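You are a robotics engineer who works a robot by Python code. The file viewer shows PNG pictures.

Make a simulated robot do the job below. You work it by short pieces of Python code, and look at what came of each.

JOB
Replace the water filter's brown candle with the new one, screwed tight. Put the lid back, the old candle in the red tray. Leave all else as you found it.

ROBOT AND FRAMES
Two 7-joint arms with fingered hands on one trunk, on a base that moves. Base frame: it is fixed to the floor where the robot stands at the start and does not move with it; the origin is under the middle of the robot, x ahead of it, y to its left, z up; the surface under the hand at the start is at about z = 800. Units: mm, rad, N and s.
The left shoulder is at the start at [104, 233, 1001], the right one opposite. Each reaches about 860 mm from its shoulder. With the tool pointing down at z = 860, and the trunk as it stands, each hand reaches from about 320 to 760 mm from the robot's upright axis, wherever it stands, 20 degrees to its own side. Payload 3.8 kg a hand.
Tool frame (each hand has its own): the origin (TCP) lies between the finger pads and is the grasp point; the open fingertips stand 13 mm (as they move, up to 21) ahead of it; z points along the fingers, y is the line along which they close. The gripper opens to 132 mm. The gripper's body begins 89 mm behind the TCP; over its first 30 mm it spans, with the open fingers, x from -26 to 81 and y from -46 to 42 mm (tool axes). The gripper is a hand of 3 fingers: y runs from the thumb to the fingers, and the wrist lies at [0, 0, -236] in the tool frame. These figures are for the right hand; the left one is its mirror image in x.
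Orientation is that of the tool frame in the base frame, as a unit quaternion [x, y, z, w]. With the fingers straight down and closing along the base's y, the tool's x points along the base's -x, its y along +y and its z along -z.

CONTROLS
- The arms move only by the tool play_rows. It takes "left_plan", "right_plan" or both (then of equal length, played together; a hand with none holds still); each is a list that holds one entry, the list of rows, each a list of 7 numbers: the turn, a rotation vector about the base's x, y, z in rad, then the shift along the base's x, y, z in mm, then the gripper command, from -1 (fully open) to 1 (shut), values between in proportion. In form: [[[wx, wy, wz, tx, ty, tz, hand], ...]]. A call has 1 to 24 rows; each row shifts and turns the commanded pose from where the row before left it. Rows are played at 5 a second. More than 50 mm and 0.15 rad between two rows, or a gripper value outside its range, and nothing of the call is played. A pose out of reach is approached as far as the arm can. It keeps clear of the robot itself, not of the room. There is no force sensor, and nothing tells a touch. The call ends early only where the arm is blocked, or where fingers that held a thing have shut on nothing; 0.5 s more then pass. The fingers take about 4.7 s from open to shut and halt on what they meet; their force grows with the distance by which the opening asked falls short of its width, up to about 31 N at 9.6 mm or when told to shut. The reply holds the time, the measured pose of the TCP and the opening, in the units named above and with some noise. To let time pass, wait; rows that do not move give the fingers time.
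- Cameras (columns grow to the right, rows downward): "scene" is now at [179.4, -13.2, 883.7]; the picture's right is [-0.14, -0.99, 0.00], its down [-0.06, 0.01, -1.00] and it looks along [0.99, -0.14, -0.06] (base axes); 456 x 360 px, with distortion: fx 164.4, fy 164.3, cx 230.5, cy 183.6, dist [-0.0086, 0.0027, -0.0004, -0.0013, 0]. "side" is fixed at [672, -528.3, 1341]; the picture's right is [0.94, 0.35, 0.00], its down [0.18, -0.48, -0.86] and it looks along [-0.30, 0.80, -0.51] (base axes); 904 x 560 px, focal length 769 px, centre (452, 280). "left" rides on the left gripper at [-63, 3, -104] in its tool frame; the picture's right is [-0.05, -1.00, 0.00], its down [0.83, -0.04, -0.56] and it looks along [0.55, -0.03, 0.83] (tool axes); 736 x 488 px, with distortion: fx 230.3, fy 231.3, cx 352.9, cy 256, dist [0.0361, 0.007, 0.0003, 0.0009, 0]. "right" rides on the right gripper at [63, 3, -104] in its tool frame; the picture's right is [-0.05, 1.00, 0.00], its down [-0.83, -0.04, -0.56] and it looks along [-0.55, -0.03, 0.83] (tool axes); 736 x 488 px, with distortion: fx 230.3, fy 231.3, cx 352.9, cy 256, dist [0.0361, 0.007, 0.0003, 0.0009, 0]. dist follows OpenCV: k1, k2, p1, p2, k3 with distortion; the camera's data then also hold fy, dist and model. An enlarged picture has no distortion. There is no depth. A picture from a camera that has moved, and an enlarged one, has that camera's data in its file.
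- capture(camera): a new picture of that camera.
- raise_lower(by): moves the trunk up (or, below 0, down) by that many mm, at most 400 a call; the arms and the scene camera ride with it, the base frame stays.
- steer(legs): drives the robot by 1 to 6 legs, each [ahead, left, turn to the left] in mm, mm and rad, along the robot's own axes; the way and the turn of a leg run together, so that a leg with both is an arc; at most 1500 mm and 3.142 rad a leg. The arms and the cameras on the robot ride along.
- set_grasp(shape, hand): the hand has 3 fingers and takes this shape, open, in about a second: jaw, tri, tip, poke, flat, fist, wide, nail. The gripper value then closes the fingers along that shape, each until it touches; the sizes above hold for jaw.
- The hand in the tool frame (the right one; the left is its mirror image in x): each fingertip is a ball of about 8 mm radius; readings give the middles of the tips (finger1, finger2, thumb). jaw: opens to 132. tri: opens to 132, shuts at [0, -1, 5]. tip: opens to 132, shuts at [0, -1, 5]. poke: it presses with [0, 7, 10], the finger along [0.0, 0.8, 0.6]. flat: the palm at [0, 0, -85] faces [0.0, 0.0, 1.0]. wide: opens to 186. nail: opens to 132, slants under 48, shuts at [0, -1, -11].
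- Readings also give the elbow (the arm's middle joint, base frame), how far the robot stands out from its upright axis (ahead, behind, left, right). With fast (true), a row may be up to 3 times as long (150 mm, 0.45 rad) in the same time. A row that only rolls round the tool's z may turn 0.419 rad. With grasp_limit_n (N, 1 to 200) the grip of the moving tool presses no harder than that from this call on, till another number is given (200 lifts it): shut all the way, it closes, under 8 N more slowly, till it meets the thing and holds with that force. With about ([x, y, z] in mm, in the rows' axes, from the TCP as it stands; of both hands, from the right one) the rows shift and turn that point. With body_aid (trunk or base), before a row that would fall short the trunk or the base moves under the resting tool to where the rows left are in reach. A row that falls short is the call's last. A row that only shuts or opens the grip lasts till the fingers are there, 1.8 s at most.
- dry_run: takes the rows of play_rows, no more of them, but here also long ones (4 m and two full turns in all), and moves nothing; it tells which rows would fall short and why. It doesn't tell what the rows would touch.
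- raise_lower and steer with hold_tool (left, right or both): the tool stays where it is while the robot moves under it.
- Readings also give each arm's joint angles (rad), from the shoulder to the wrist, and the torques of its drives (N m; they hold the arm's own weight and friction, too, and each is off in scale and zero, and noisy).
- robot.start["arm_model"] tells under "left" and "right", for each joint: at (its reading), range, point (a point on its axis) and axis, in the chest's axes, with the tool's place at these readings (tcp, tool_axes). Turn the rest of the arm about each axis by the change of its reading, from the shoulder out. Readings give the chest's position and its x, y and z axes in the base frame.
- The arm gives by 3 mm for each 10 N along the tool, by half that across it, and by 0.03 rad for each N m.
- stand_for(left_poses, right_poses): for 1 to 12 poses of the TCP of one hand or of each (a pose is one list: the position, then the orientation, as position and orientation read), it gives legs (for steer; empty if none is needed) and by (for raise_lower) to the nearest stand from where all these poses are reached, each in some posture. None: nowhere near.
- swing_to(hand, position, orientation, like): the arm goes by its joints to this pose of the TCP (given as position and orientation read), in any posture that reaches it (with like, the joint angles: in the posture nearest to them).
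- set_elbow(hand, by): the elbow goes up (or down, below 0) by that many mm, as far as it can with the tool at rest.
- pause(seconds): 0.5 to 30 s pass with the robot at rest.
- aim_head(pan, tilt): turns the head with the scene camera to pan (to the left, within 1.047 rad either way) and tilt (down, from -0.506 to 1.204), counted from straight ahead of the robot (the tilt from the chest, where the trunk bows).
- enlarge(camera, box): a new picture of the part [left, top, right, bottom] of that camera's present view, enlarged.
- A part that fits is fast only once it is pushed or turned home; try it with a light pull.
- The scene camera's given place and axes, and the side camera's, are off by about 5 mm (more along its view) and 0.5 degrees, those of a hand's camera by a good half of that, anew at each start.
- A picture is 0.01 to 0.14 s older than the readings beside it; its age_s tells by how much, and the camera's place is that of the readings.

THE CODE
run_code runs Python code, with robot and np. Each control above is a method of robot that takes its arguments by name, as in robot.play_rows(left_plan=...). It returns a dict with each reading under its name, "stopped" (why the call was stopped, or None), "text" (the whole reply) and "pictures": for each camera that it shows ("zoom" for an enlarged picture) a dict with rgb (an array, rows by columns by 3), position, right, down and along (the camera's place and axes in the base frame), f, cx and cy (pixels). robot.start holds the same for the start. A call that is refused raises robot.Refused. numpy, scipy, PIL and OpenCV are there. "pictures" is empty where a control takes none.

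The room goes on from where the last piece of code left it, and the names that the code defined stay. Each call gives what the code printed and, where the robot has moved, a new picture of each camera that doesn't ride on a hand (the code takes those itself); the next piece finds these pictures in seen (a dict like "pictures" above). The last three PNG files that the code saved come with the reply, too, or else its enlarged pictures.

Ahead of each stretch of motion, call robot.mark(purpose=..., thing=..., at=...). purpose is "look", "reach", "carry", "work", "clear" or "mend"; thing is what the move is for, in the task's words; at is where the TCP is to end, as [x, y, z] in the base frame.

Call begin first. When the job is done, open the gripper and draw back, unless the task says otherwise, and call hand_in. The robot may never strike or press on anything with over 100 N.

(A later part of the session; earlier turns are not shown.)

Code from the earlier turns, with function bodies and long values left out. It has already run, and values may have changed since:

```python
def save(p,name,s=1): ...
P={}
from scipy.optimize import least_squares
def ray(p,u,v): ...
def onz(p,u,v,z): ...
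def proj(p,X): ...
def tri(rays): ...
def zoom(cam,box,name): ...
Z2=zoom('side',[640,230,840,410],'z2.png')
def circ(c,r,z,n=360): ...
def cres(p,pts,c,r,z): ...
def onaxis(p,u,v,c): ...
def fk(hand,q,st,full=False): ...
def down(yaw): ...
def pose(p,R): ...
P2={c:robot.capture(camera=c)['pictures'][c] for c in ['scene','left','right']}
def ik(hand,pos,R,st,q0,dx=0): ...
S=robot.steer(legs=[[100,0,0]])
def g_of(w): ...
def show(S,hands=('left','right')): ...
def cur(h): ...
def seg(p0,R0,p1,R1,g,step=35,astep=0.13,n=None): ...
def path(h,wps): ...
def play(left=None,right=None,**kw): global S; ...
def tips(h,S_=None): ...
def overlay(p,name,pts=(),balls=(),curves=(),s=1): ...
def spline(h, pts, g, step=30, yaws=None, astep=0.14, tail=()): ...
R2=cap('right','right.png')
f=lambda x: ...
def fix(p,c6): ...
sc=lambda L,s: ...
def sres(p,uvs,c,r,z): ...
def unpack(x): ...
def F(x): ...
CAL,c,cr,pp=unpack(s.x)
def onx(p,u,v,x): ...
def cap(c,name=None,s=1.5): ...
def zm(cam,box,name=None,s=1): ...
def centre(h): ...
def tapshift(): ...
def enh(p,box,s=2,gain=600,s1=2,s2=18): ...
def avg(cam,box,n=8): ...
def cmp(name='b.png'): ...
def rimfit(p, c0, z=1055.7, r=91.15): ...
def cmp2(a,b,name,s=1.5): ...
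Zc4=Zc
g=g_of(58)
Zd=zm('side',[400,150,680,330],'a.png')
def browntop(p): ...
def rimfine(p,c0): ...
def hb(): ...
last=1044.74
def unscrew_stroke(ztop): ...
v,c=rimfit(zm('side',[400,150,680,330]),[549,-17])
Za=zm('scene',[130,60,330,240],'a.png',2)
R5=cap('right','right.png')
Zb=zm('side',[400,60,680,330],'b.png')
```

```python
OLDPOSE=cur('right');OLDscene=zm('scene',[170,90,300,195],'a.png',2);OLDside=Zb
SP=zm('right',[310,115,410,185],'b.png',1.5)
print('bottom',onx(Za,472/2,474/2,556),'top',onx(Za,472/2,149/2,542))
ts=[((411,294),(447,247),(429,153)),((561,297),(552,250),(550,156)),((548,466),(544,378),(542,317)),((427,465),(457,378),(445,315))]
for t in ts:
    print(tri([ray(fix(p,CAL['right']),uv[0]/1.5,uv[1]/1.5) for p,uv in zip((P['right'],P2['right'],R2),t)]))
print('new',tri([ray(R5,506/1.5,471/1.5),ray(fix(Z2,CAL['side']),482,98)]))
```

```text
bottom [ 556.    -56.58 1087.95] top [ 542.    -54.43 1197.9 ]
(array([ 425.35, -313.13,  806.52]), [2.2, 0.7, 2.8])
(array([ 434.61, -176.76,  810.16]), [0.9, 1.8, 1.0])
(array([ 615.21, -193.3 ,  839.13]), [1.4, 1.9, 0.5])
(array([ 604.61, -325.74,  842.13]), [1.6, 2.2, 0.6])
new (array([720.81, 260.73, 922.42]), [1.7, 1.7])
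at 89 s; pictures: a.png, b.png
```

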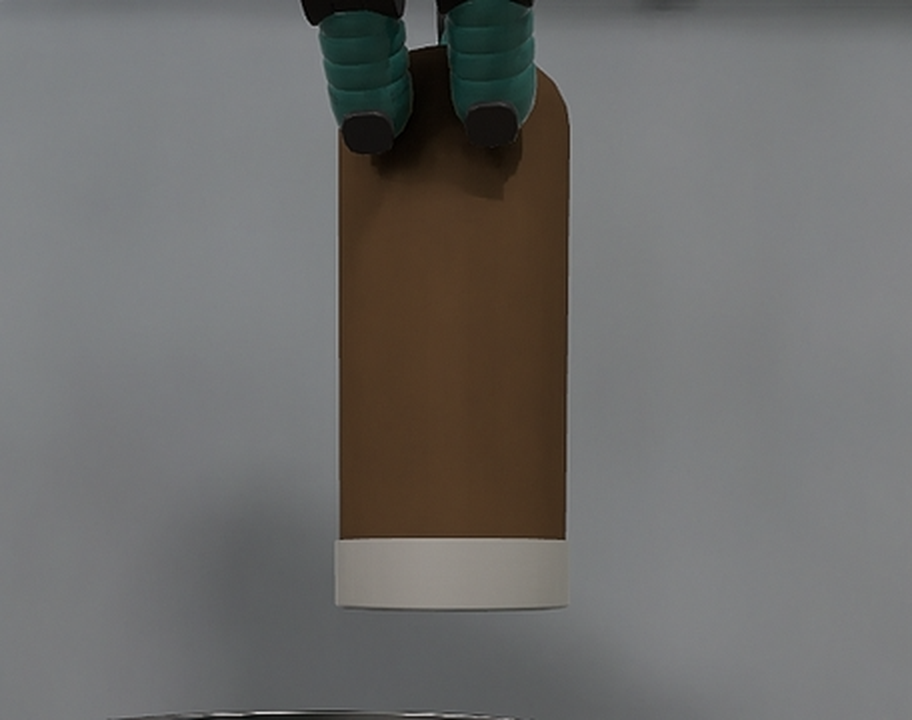

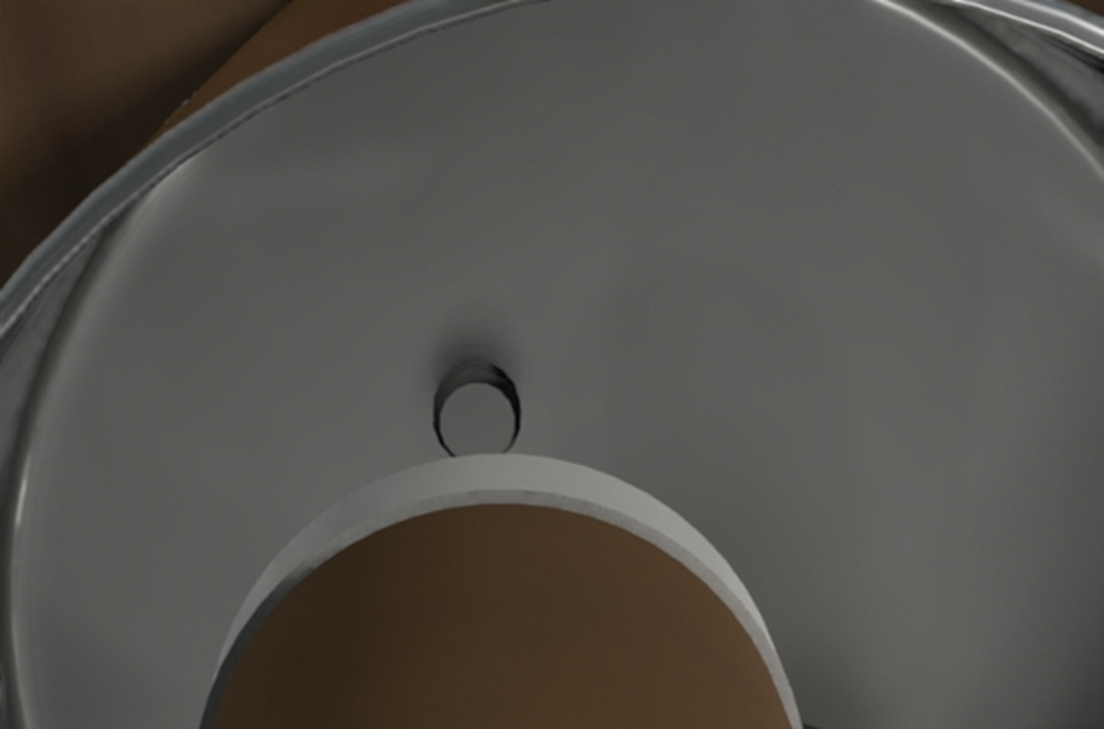

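```python
print('spigot',onz(SP,478/1.5,423/1.5,946))
robot.mark(purpose="carry",thing="old candle",at=[520,-252,902])
rr=spline('right',[[545,-150,1190],[526,-238,1150],[520,-252,1060],[520,-252,918]],1,27,yaws=[-0.3,-0.65,-0.95,-1.26])
ll=spline('left',[[660,262,980],[722,270,962]],g_of(66),14,yaws=[0.5,0.9])
print(len(rr),len(ll))
play(left=ll,right=rr)
L3=cap('left');NC=np.array([722,270.])
Zb=zm('left',[230,130,470,300]);overlay(Zb,'b.png',balls=tips('left'),curves=[circ(NC,24,908),circ(NC,25,808)],s=1.5)
Za=zm('side',[640,130,860,400]);overlay(Za,'a.png',balls=tips('left'),curves=[circ(NC,24,908),circ(NC,25,808)],s=1.5)
R6=cap('right','right.png')
```

```text
spigot [559.84 -56.48 946.  ]
16 12
t 92.7 stopped None
left [721.5, 272.7, 963.7] yaw/tilt [0.902, 0.0, -0.004] w 65.0 tips [[-11.9, 40.0, 5.4], [11.4, 39.9, 5.0], [0.5, -42.1, 3.6]] 
   q [1.686, 0.827, -1.424, 0.857, -1.408, 1.517, -0.291] tau [18.58, 5.88, 4.93, -1.22, 0.08, -0.01, -0.05] elb [435.0, 353.8, 1210.3]
right [519.4, -250.1, 916.1] yaw/tilt [0.004, 0.002, 0.006] w 41.2 tips [[11.5, 26.7, 5.0], [-11.6, 26.8, 5.3], [0.5, -29.1, 4.3]] 
   q [1.693, 1.306, -1.628, 1.995, 1.665, -1.23, -0.565] tau [12.21, 5.4, 5.63, -0.48, -0.03, -0.2, -0.31] elb [342.2, -476.2, 1246.5]
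at 93 s; pictures: scene, side, b.png, a.png, right.png
```

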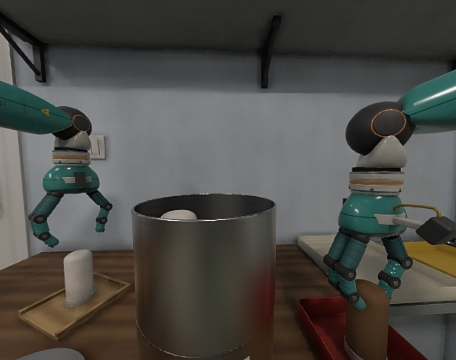

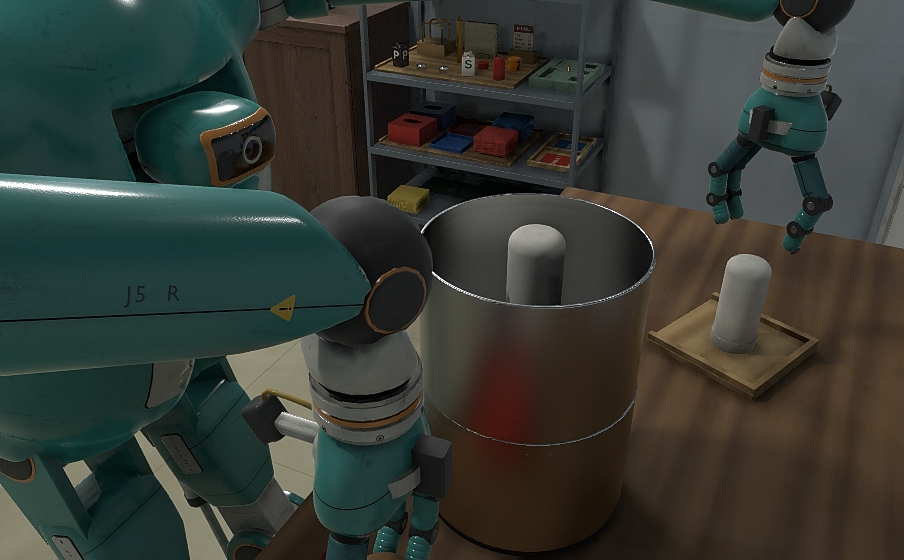

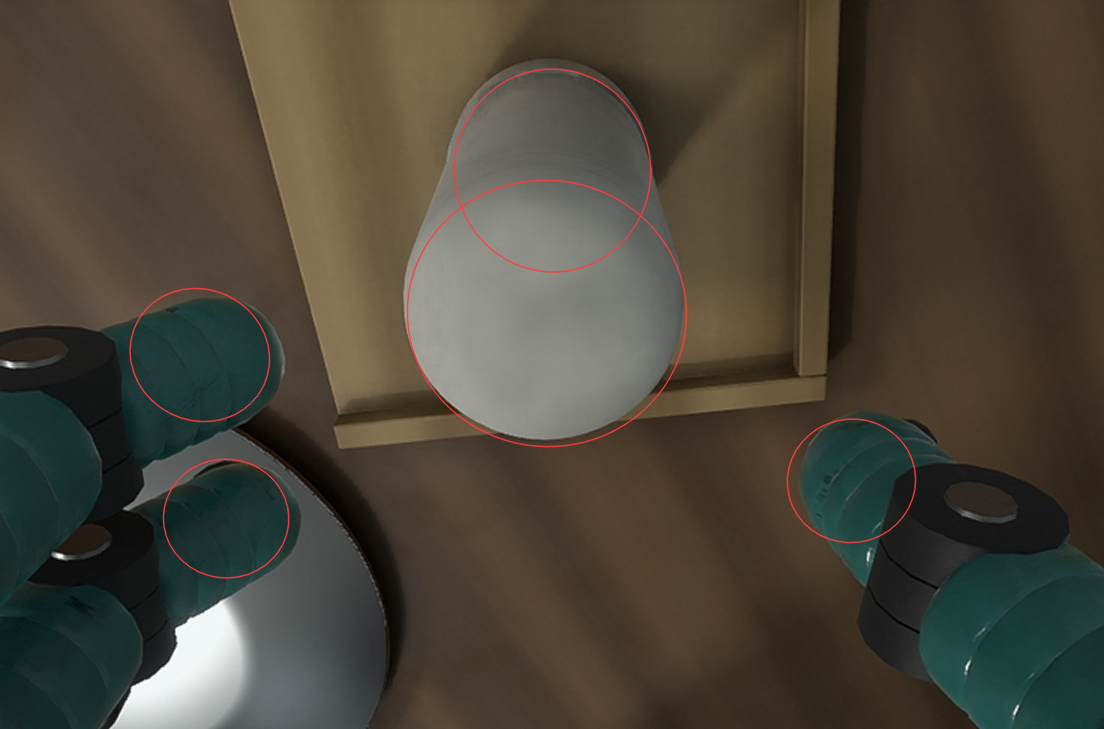

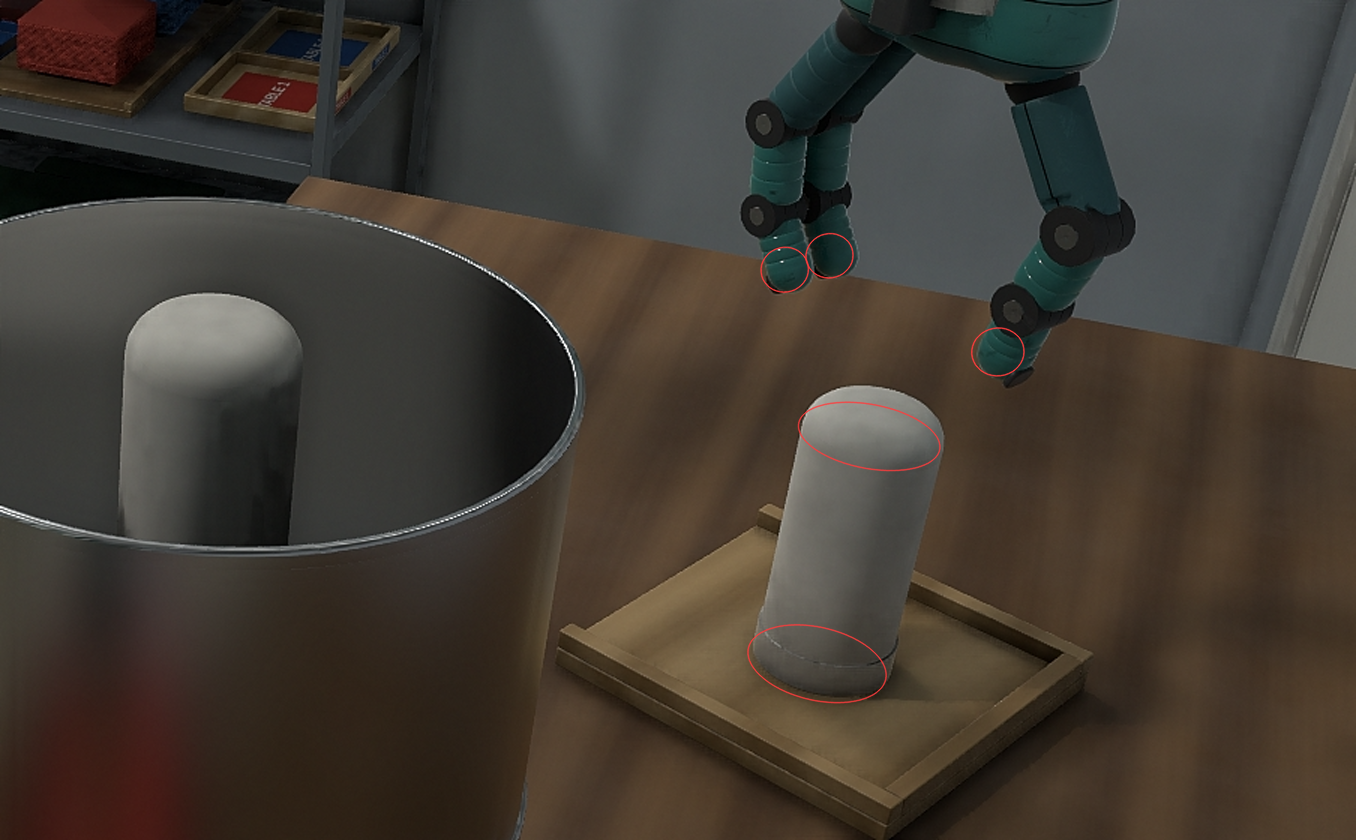

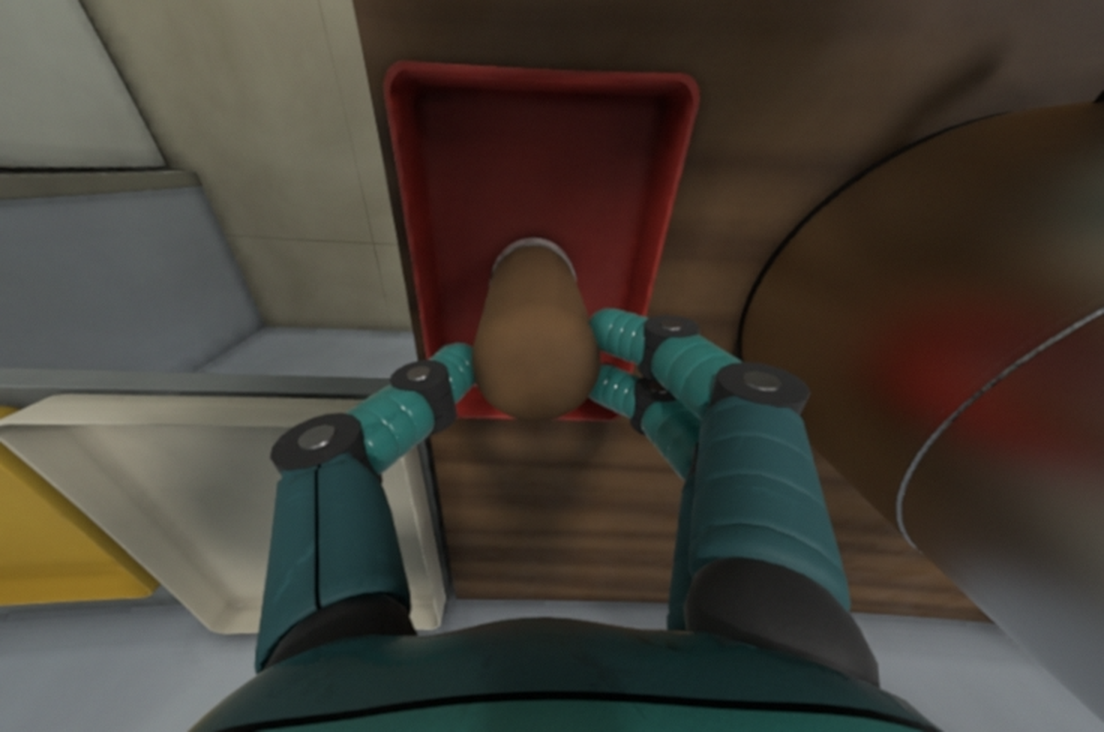

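```python
play(right=[[0,0,0,0,0,-6,1],[0,0,0,0,0,-4,1],[0,0,0,0,0,-2.5,1],[0,0,0,0,0,-2,1]])
Zb=zm('right',[230,100,470,300],'b.png')
```

```text
t 93.9 stopped None
right [519.3, -250.2, 903.7] yaw/tilt [0.006, -0.002, 0.008] w 41.2 tips [[11.5, 26.7, 5.0], [-11.6, 26.8, 5.3], [0.5, -29.1, 4.3]] 
   q [1.665, 1.293, -1.635, 1.99, 1.637, -1.208, -0.56] tau [10.73, 4.44, 4.26, 0.43, 0.25, -0.41, -0.27] elb [345.7, -474.0, 1242.6]
at 94 s; pictures: scene, side, b.png
```

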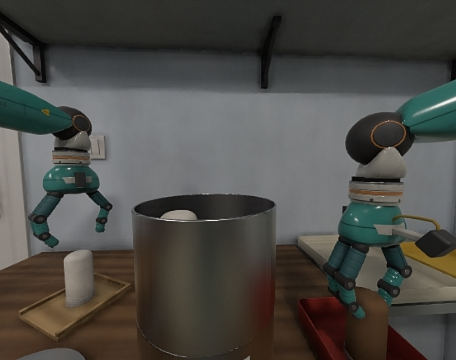

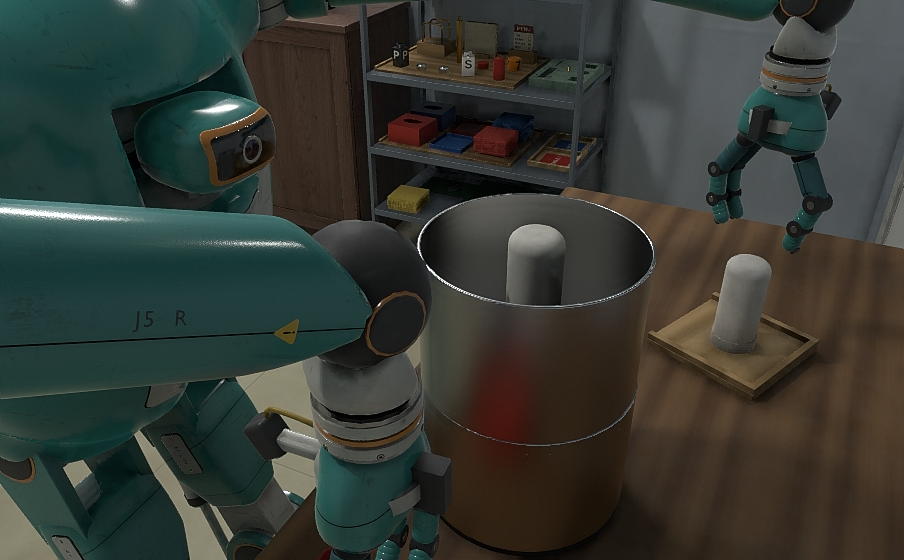

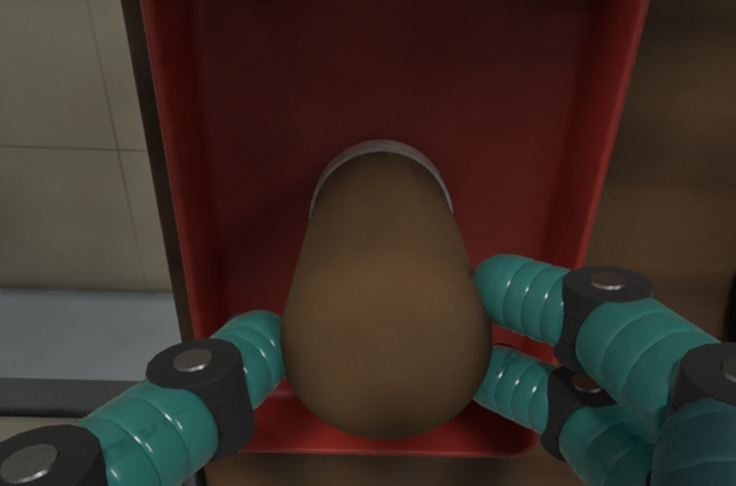

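```python
robot.mark(purpose="clear",thing="old candle",at=[480,-275,975])
g=g_of(62)
play(right=[[0,0,0,0,0,0,g]])
robot.mark(purpose="reach",thing="new candle",at=[723,271.3,909.5])
rr=spline('right',[[519,-251,945],[480,-275,975]],g,18)
ll=path('left',[([723,271.3,909.5],down(0.9),g_of(58),10)])
play(left=ll,right=rr)
Zb=zm('left',[230,130,470,300]);overlay(Zb,'b.png',balls=tips('left'),curves=[circ([723,271.3],24,908)],s=1)
Za=zm('side',[680,200,820,310]);overlay(Za,'a.png',balls=tips('left'),curves=[circ([723,271.3],24,908)],s=1)
cap('right','right.png',1);
```

```text
t 95.1 stopped None
right [518.1, -250.4, 902.0] yaw/tilt [0.004, 0.002, 0.008] w 62.0 tips [[12.6, 39.4, 4.6], [-12.1, 39.7, 5.1], [0.1, -39.8, 3.9]] 
   q [1.663, 1.293, -1.637, 1.988, 1.637, -1.206, -0.562] tau [11.92, 4.28, 5.12, -0.17, -0.09, -0.28, -0.26] elb [345.6, -476.4, 1241.5]
t 96.8 stopped None
left [725.3, 271.3, 908.2] yaw/tilt [0.9, -0.0, 0.004] w 58.0 tips [[-12.1, 37.4, 5.2], [12.1, 37.1, 5.5], [-0.5, -38.1, 3.8]] 
   q [1.611, 0.78, -1.438, 0.82, -1.436, 1.433, -0.302] tau [18.71, 6.59, 4.42, -0.7, -0.01, -0.02, 0.02] elb [437.4, 348.5, 1181.0]
right [481.8, -275.5, 976.6] yaw/tilt [0.004, -0.002, 0.008] w 62.0 tips [[12.6, 39.4, 4.6], [-12.1, 39.7, 5.1], [0.1, -39.8, 3.9]] 
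   q [1.789, 1.494, -1.585, 2.138, 1.765, -1.33, -0.599] tau [9.17, 2.94, 4.8, -0.8, 0.0, -0.38, -0.28] elb [295.7, -502.6, 1278.1]
at 97 s; pictures: scene, side, b.png, a.png, right.png
```

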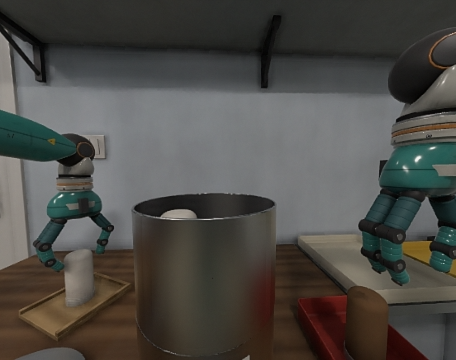

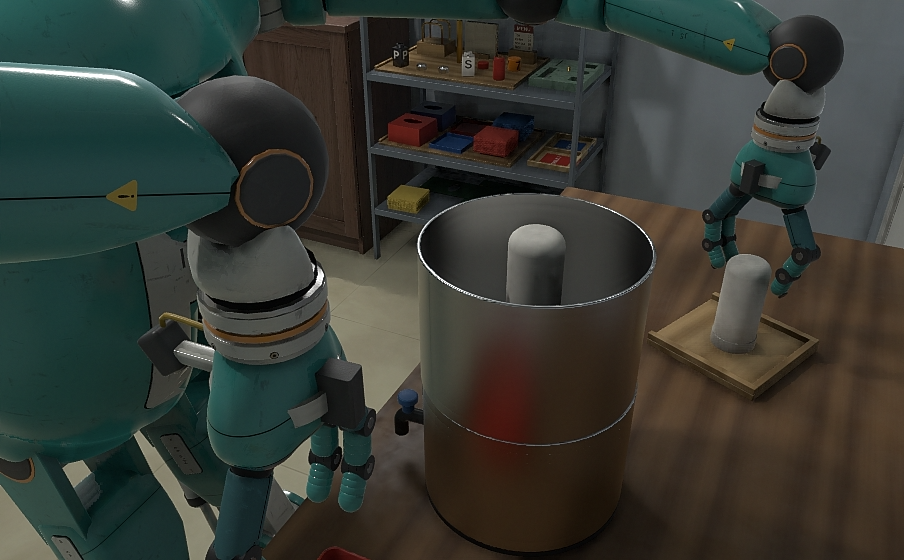

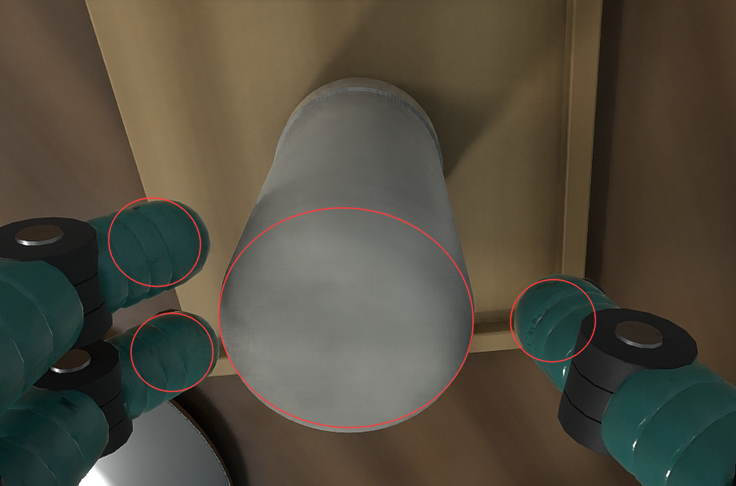

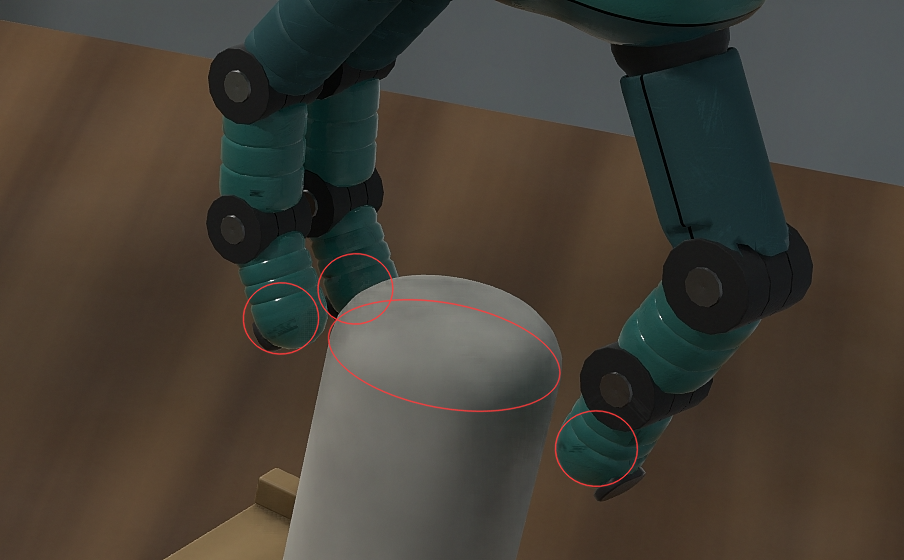

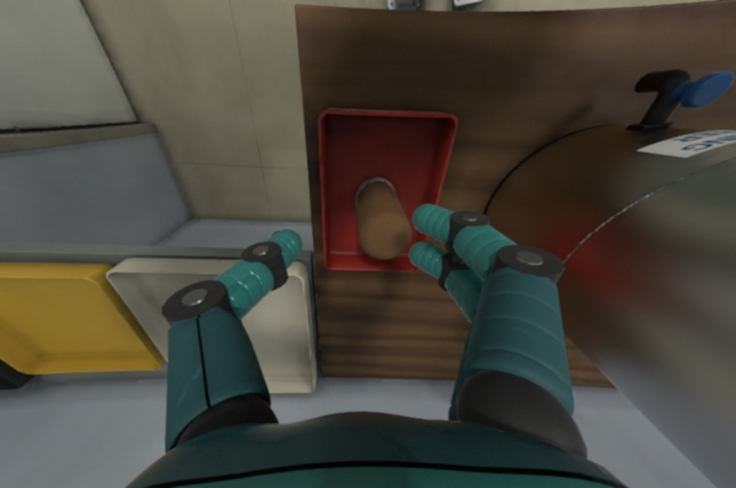

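```python
play(left=[[0,0,0,-2.5,-0.4,0.3,g_of(54)],[0,0,0,0,0,0,1.0]],grasp_limit_n=200)
print(centre('left'));NEWGRASP=cur('left')
N0=zm('left',[230,130,470,300])
if 39<S['left_width']<45:
    robot.mark(purpose="carry",thing="new candle",at=[556,-57,1040])
    p=cur('left')[0]
    ll=spline('left',[[p[0],p[1],960],[695,225,1090],[630,100,1180],[556.5,-57,1186]],1,27,yaws=[0.03,0.3,0.6,0.9])
    print(len(ll),robot.dry_run(left_plan=[ll])['text'])
    play(left=ll)
    N1=zm('left',[230,130,470,300])
    Ns=zm('scene',[170,90,300,195]);Nd=zm('side',[400,60,680,330])
    cmp2(OLDscene,Ns,'a.png',2);cmp2(OLDside,Nd,'b.png',1.5)
    SP2=zm('left',[280,100,430,200],'c.png',1.5)
```

```text
t 98.6 stopped None
left [723.0, 271.6, 908.8] yaw/tilt [0.9, -0.0, 0.004] w 41.0 tips [[-12.0, 28.2, 5.1], [11.9, 28.5, 5.0], [-0.4, -29.0, 2.6]] 
   q [1.609, 0.792, -1.438, 0.852, -1.436, 1.429, -0.284] tau [18.53, 5.85, 4.99, -1.24, 0.06, -0.06, -0.06] elb [440.1, 352.7, 1184.2]
(array([722.1 , 271.96]), np.float64(29.92811739831037))
20 every row is in reach
left fingertips at the last pose, as now bent (base frame): [[524.0, -54.0, 1182.0], [530.0, -77.0, 1182.0], [582.0, -53.0, 1184.0]]
t 103.1 stopped None
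left [554.4, -59.8, 1188.3] yaw/tilt [1.801, 0.002, 0.004] w 41.0 tips [[-12.0, 28.2, 5.1], [11.9, 28.5, 5.0], [-0.4, -29.0, 2.6]] 
   q [2.236, 0.463, -1.351, 1.091, -1.11, 1.775, 1.389] tau [17.16, 6.97, 5.47, -2.77, -0.01, 0.0, -0.08] elb [414.5, 195.8, 1350.7]
at 103 s; pictures: scene, side, a.png, b.png, c.png
```

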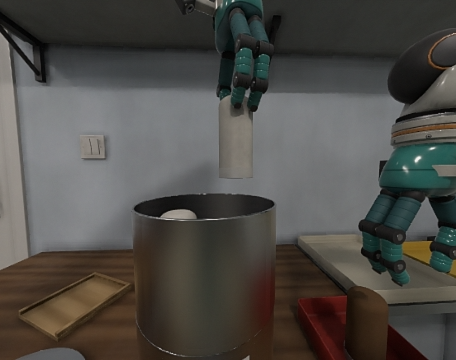

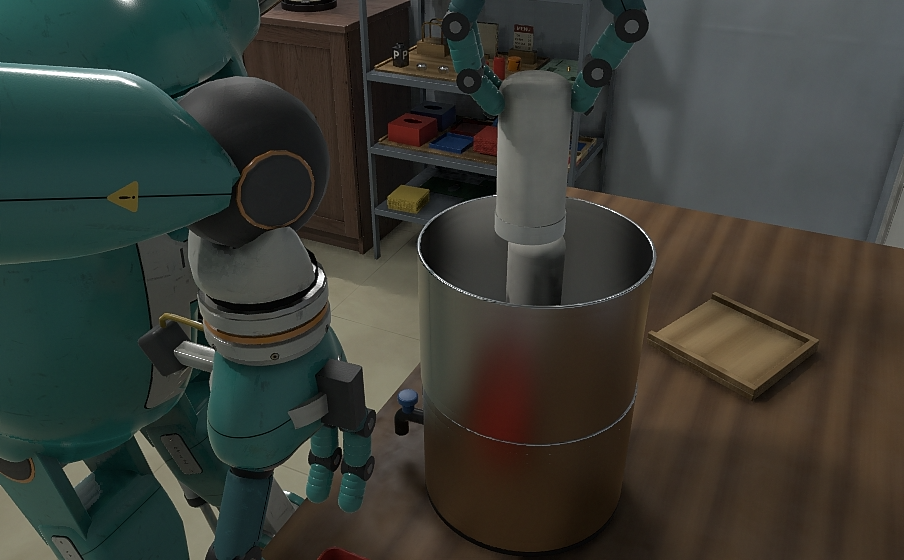

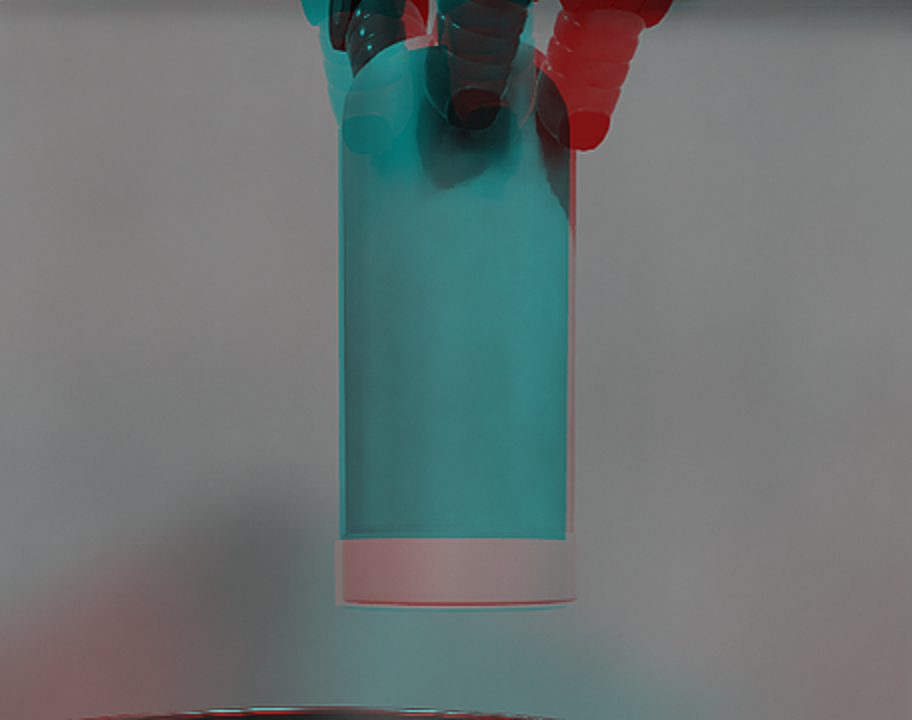

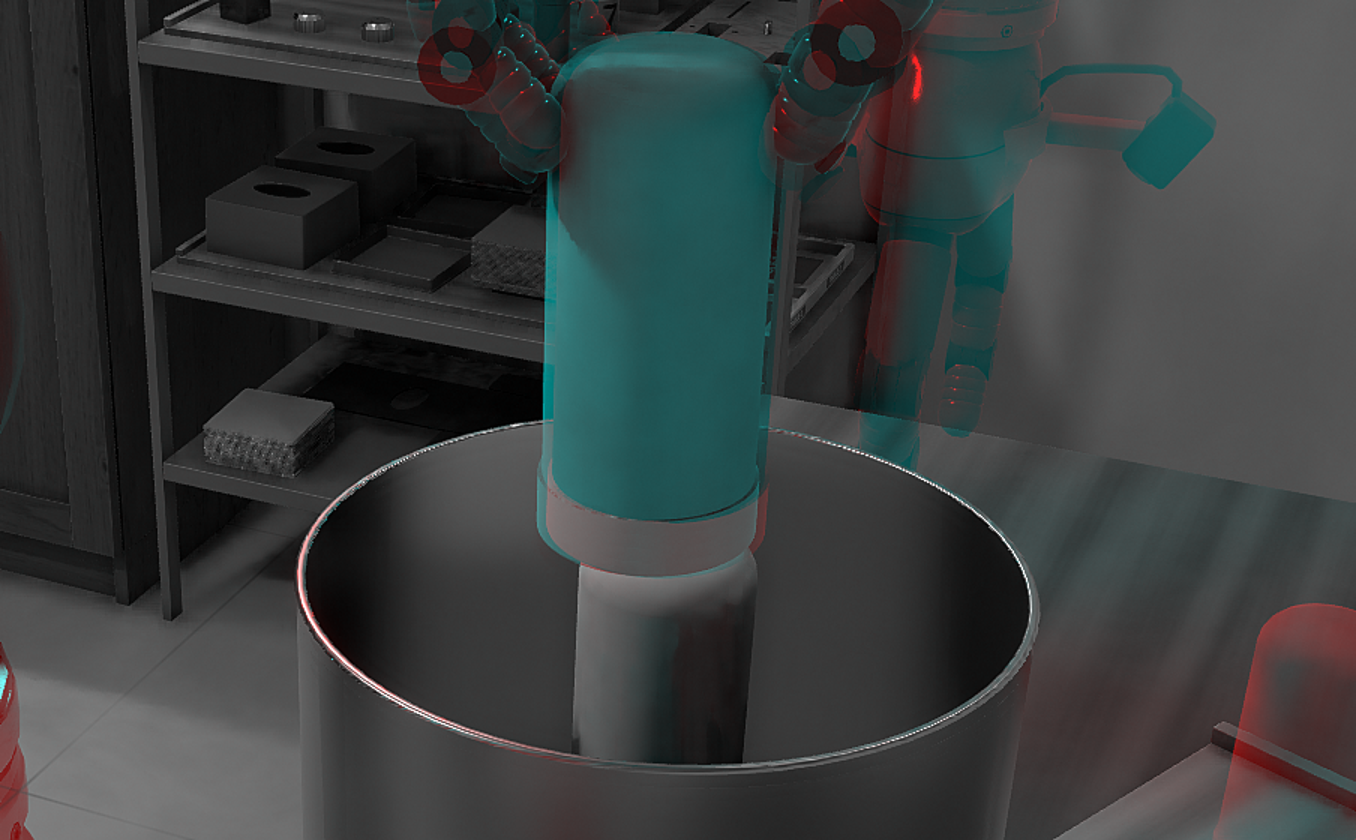

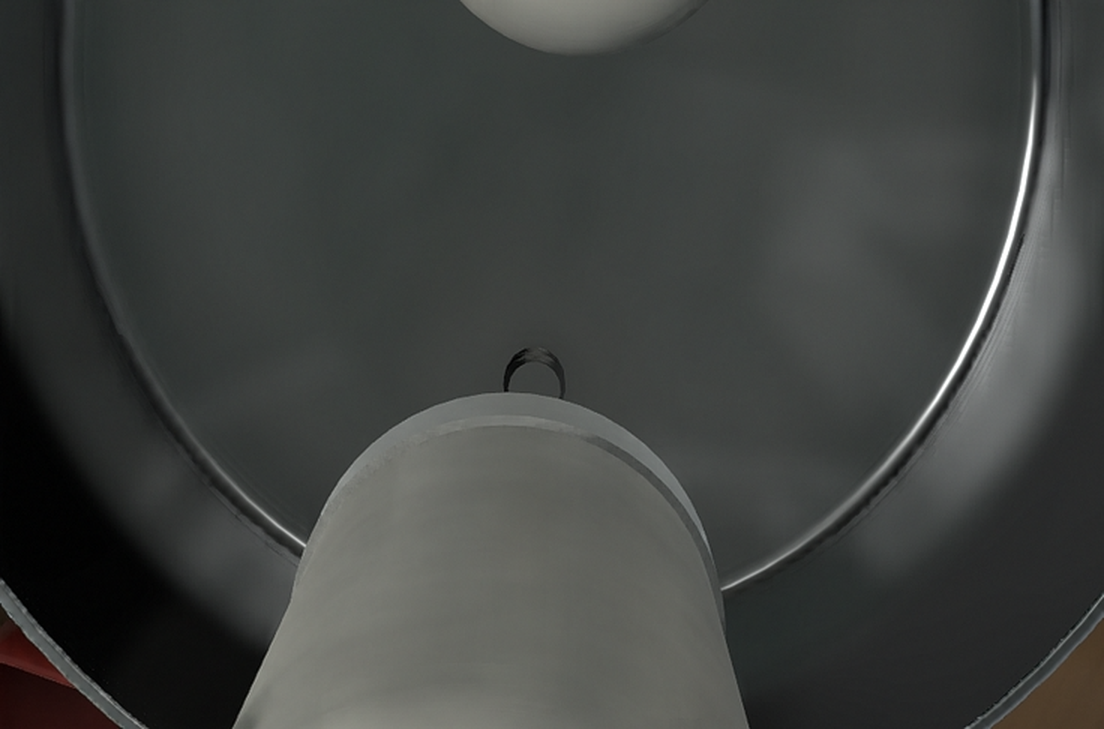

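```python
print('spigot L',onz(SP2,534.5/1.5,388/1.5,945))
collar=sc([(528,392),(450,405),(380,443),(330,500),(620,421),(680,485),(710,555)],1.5)
s=least_squares(lambda x:np.array(sres(SP2,collar,x[:2],x[2],1088.5))*200,[555,-59,25]);print('base',s.x,s.fun)
collar0=sc([(497,453),(400,468),(310,521),(250,595),(600,468),(700,527),(770,625)],1.5)
s=least_squares(lambda x:np.array(sres(SP,collar0,x[:2],x[2],1088))*200,[555,-59,25]);print('old base (right cam)',s.x,s.fun)
play(left=[[0,0,0,0.3,0.6,-22,1]]*4+[[0,0,0,0,0,-20,1],[0,0,0,0,0,-15,1],[0,0,0,0,0,-10,1]])
Ns=zm('scene',[125,160,285,260]);Nd=zm('side',[400,150,680,330])
cmp2(Zc4,Ns,'a.png',2.5);cmp2(Zd,Nd,'b.png',1.5)
SP3=zm('left',[220,40,490,290],'c.png',1.5)
```

```text
spigot L [557.  -56.1 945. ]
base [554.94 -57.16  24.54] [ 0.15 -0.35 -0.2   0.28  0.35 -0.13 -0.1 ]
old base (right cam) [558.87 -55.49  25.32] [-0.14  0.12  0.09 -0.09 -0.02  0.03  0.01]
t 104.8 stopped None
left [555.6, -55.2, 1054.0] yaw/tilt [1.799, 0.0, 0.003] w 41.0 tips [[-12.0, 28.2, 5.1], [11.9, 28.5, 5.0], [-0.4, -29.0, 2.6]] 
   q [2.058, 0.494, -1.463, 1.356, -1.215, 1.517, 1.499] tau [16.54, 6.29, 6.09, -1.99, -0.09, -0.04, 0.01] elb [442.3, 220.2, 1296.4]
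at 105 s; pictures: scene, side, a.png, b.png, c.png
```

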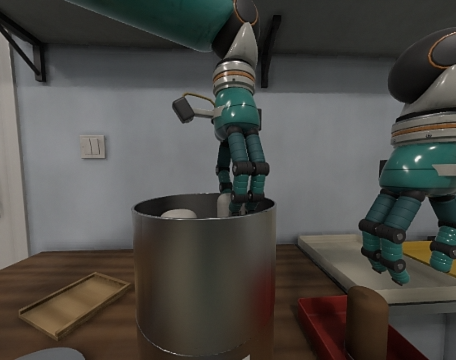

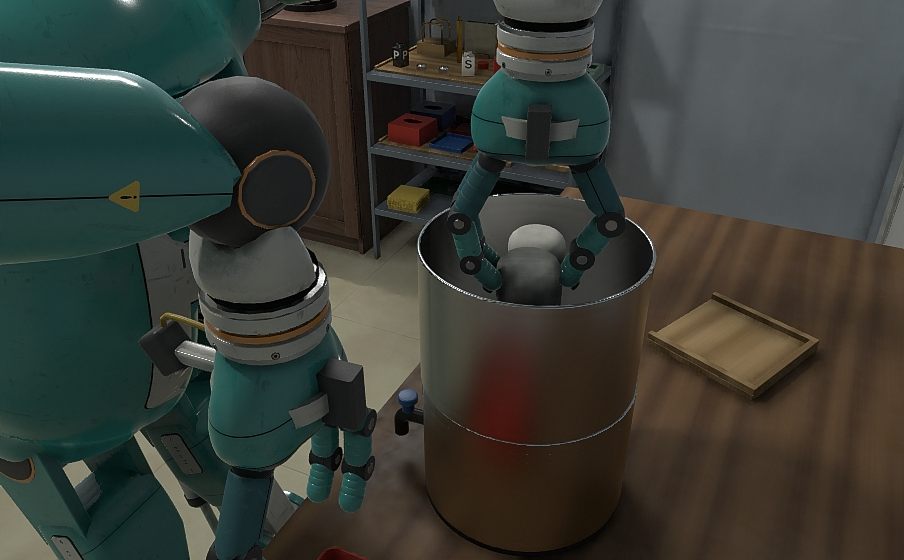

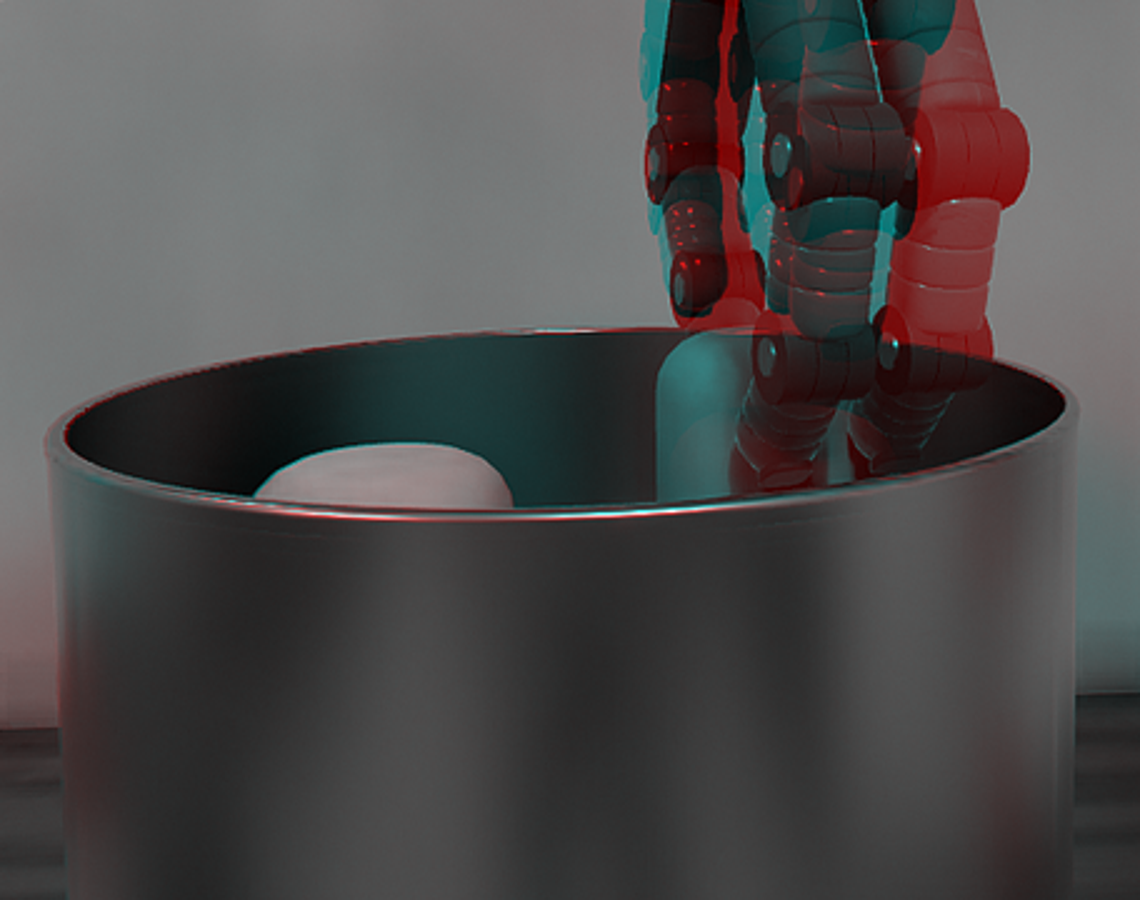

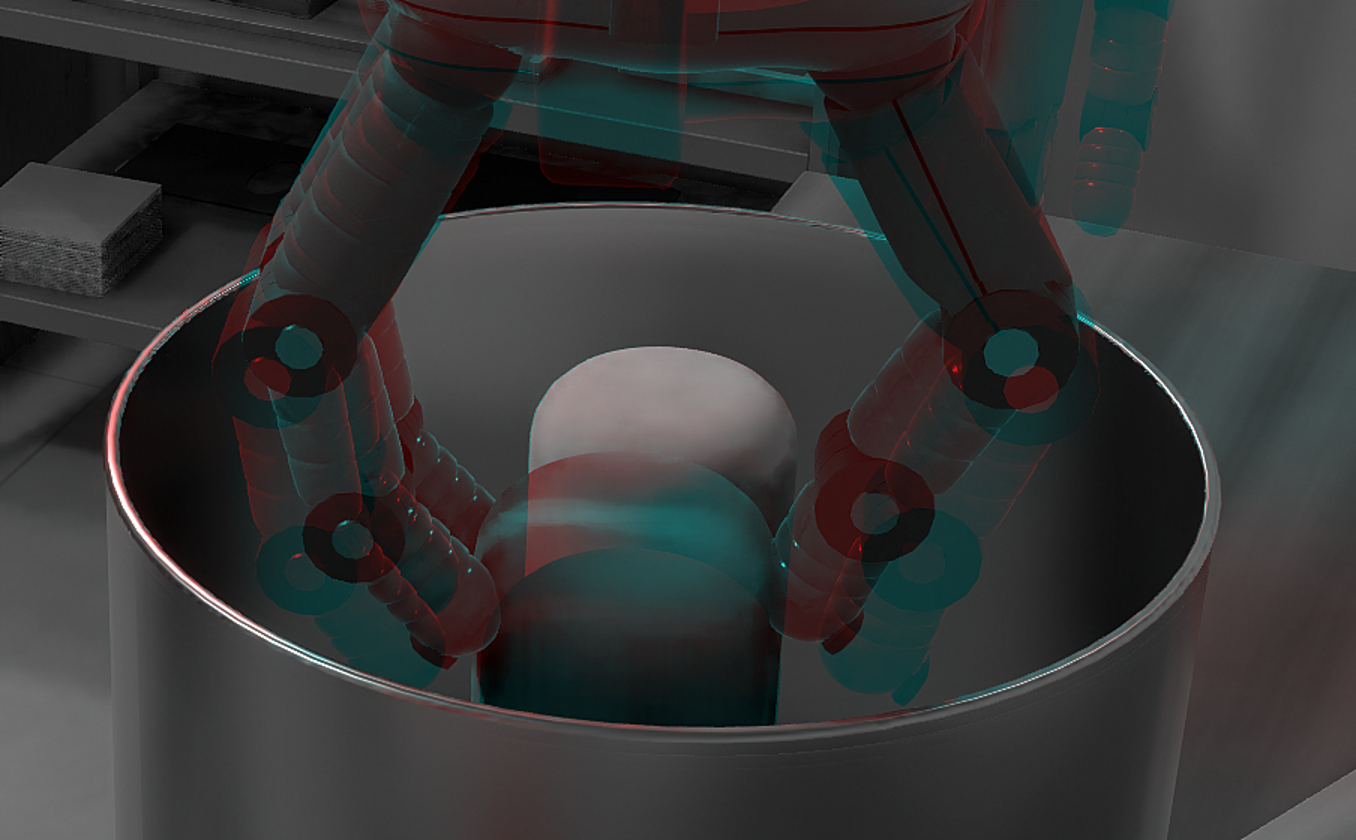

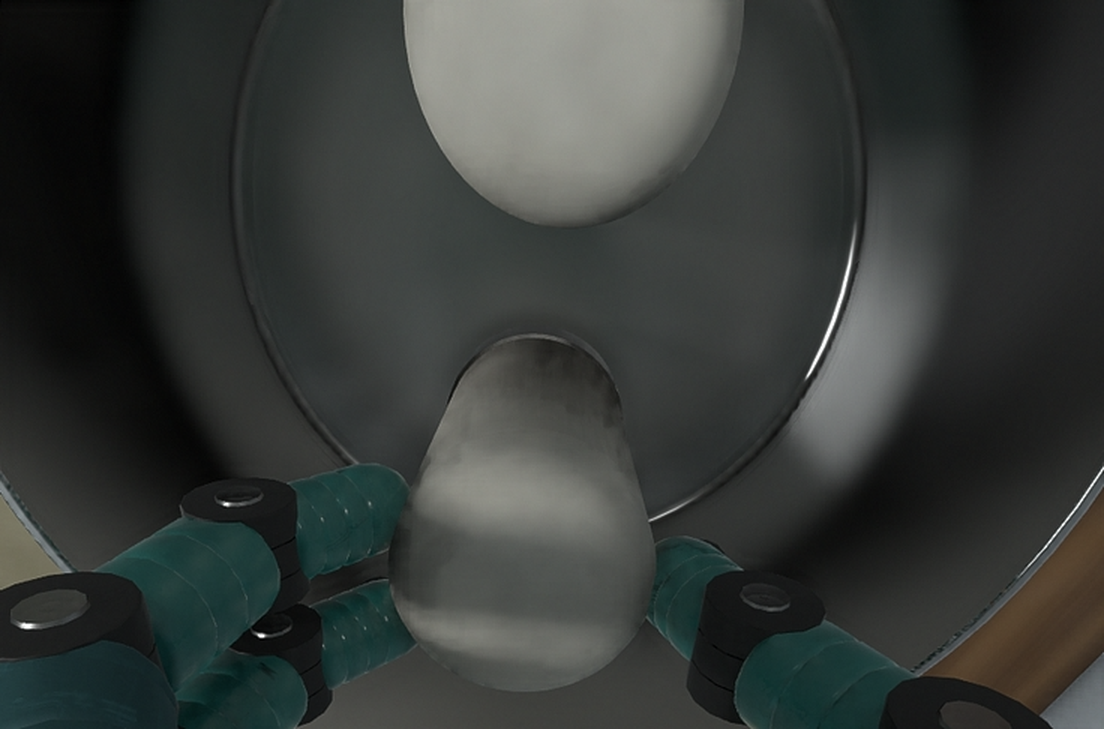

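```python
play(left=[[0,0,0,1.0,-2.3,-3,1],[0,0,0,0,0,-3.5,1],[0,0,0,0,0,-3,1],[0,0,0,0,0,-3,1],[0,0,0,0,0,-3,1]])
Ns=zm('scene',[125,160,285,260]);Nd=zm('side',[400,150,680,330])
cmp2(Zc4,Ns,'a.png',2.5);cmp2(Zd,Nd,'b.png',1.5)
N2=zm('left',[230,130,470,300]);cmp2(N1,N2,'c.png',1.2)
```

```text
t 106.2 stopped None
left [558.8, -57.7, 1037.6] yaw/tilt [1.799, 0.003, 0.002] w 40.8 tips [[-12.0, 28.2, 5.1], [11.9, 28.5, 5.0], [-0.4, -29.0, 2.6]] 
   q [2.037, 0.478, -1.473, 1.351, -1.23, 1.496, 1.501] tau [16.17, 4.81, 6.08, -1.27, 0.65, -0.24, -0.03] elb [445.3, 217.7, 1289.0]
at 106 s; pictures: scene, side, a.png, b.png, c.png
```

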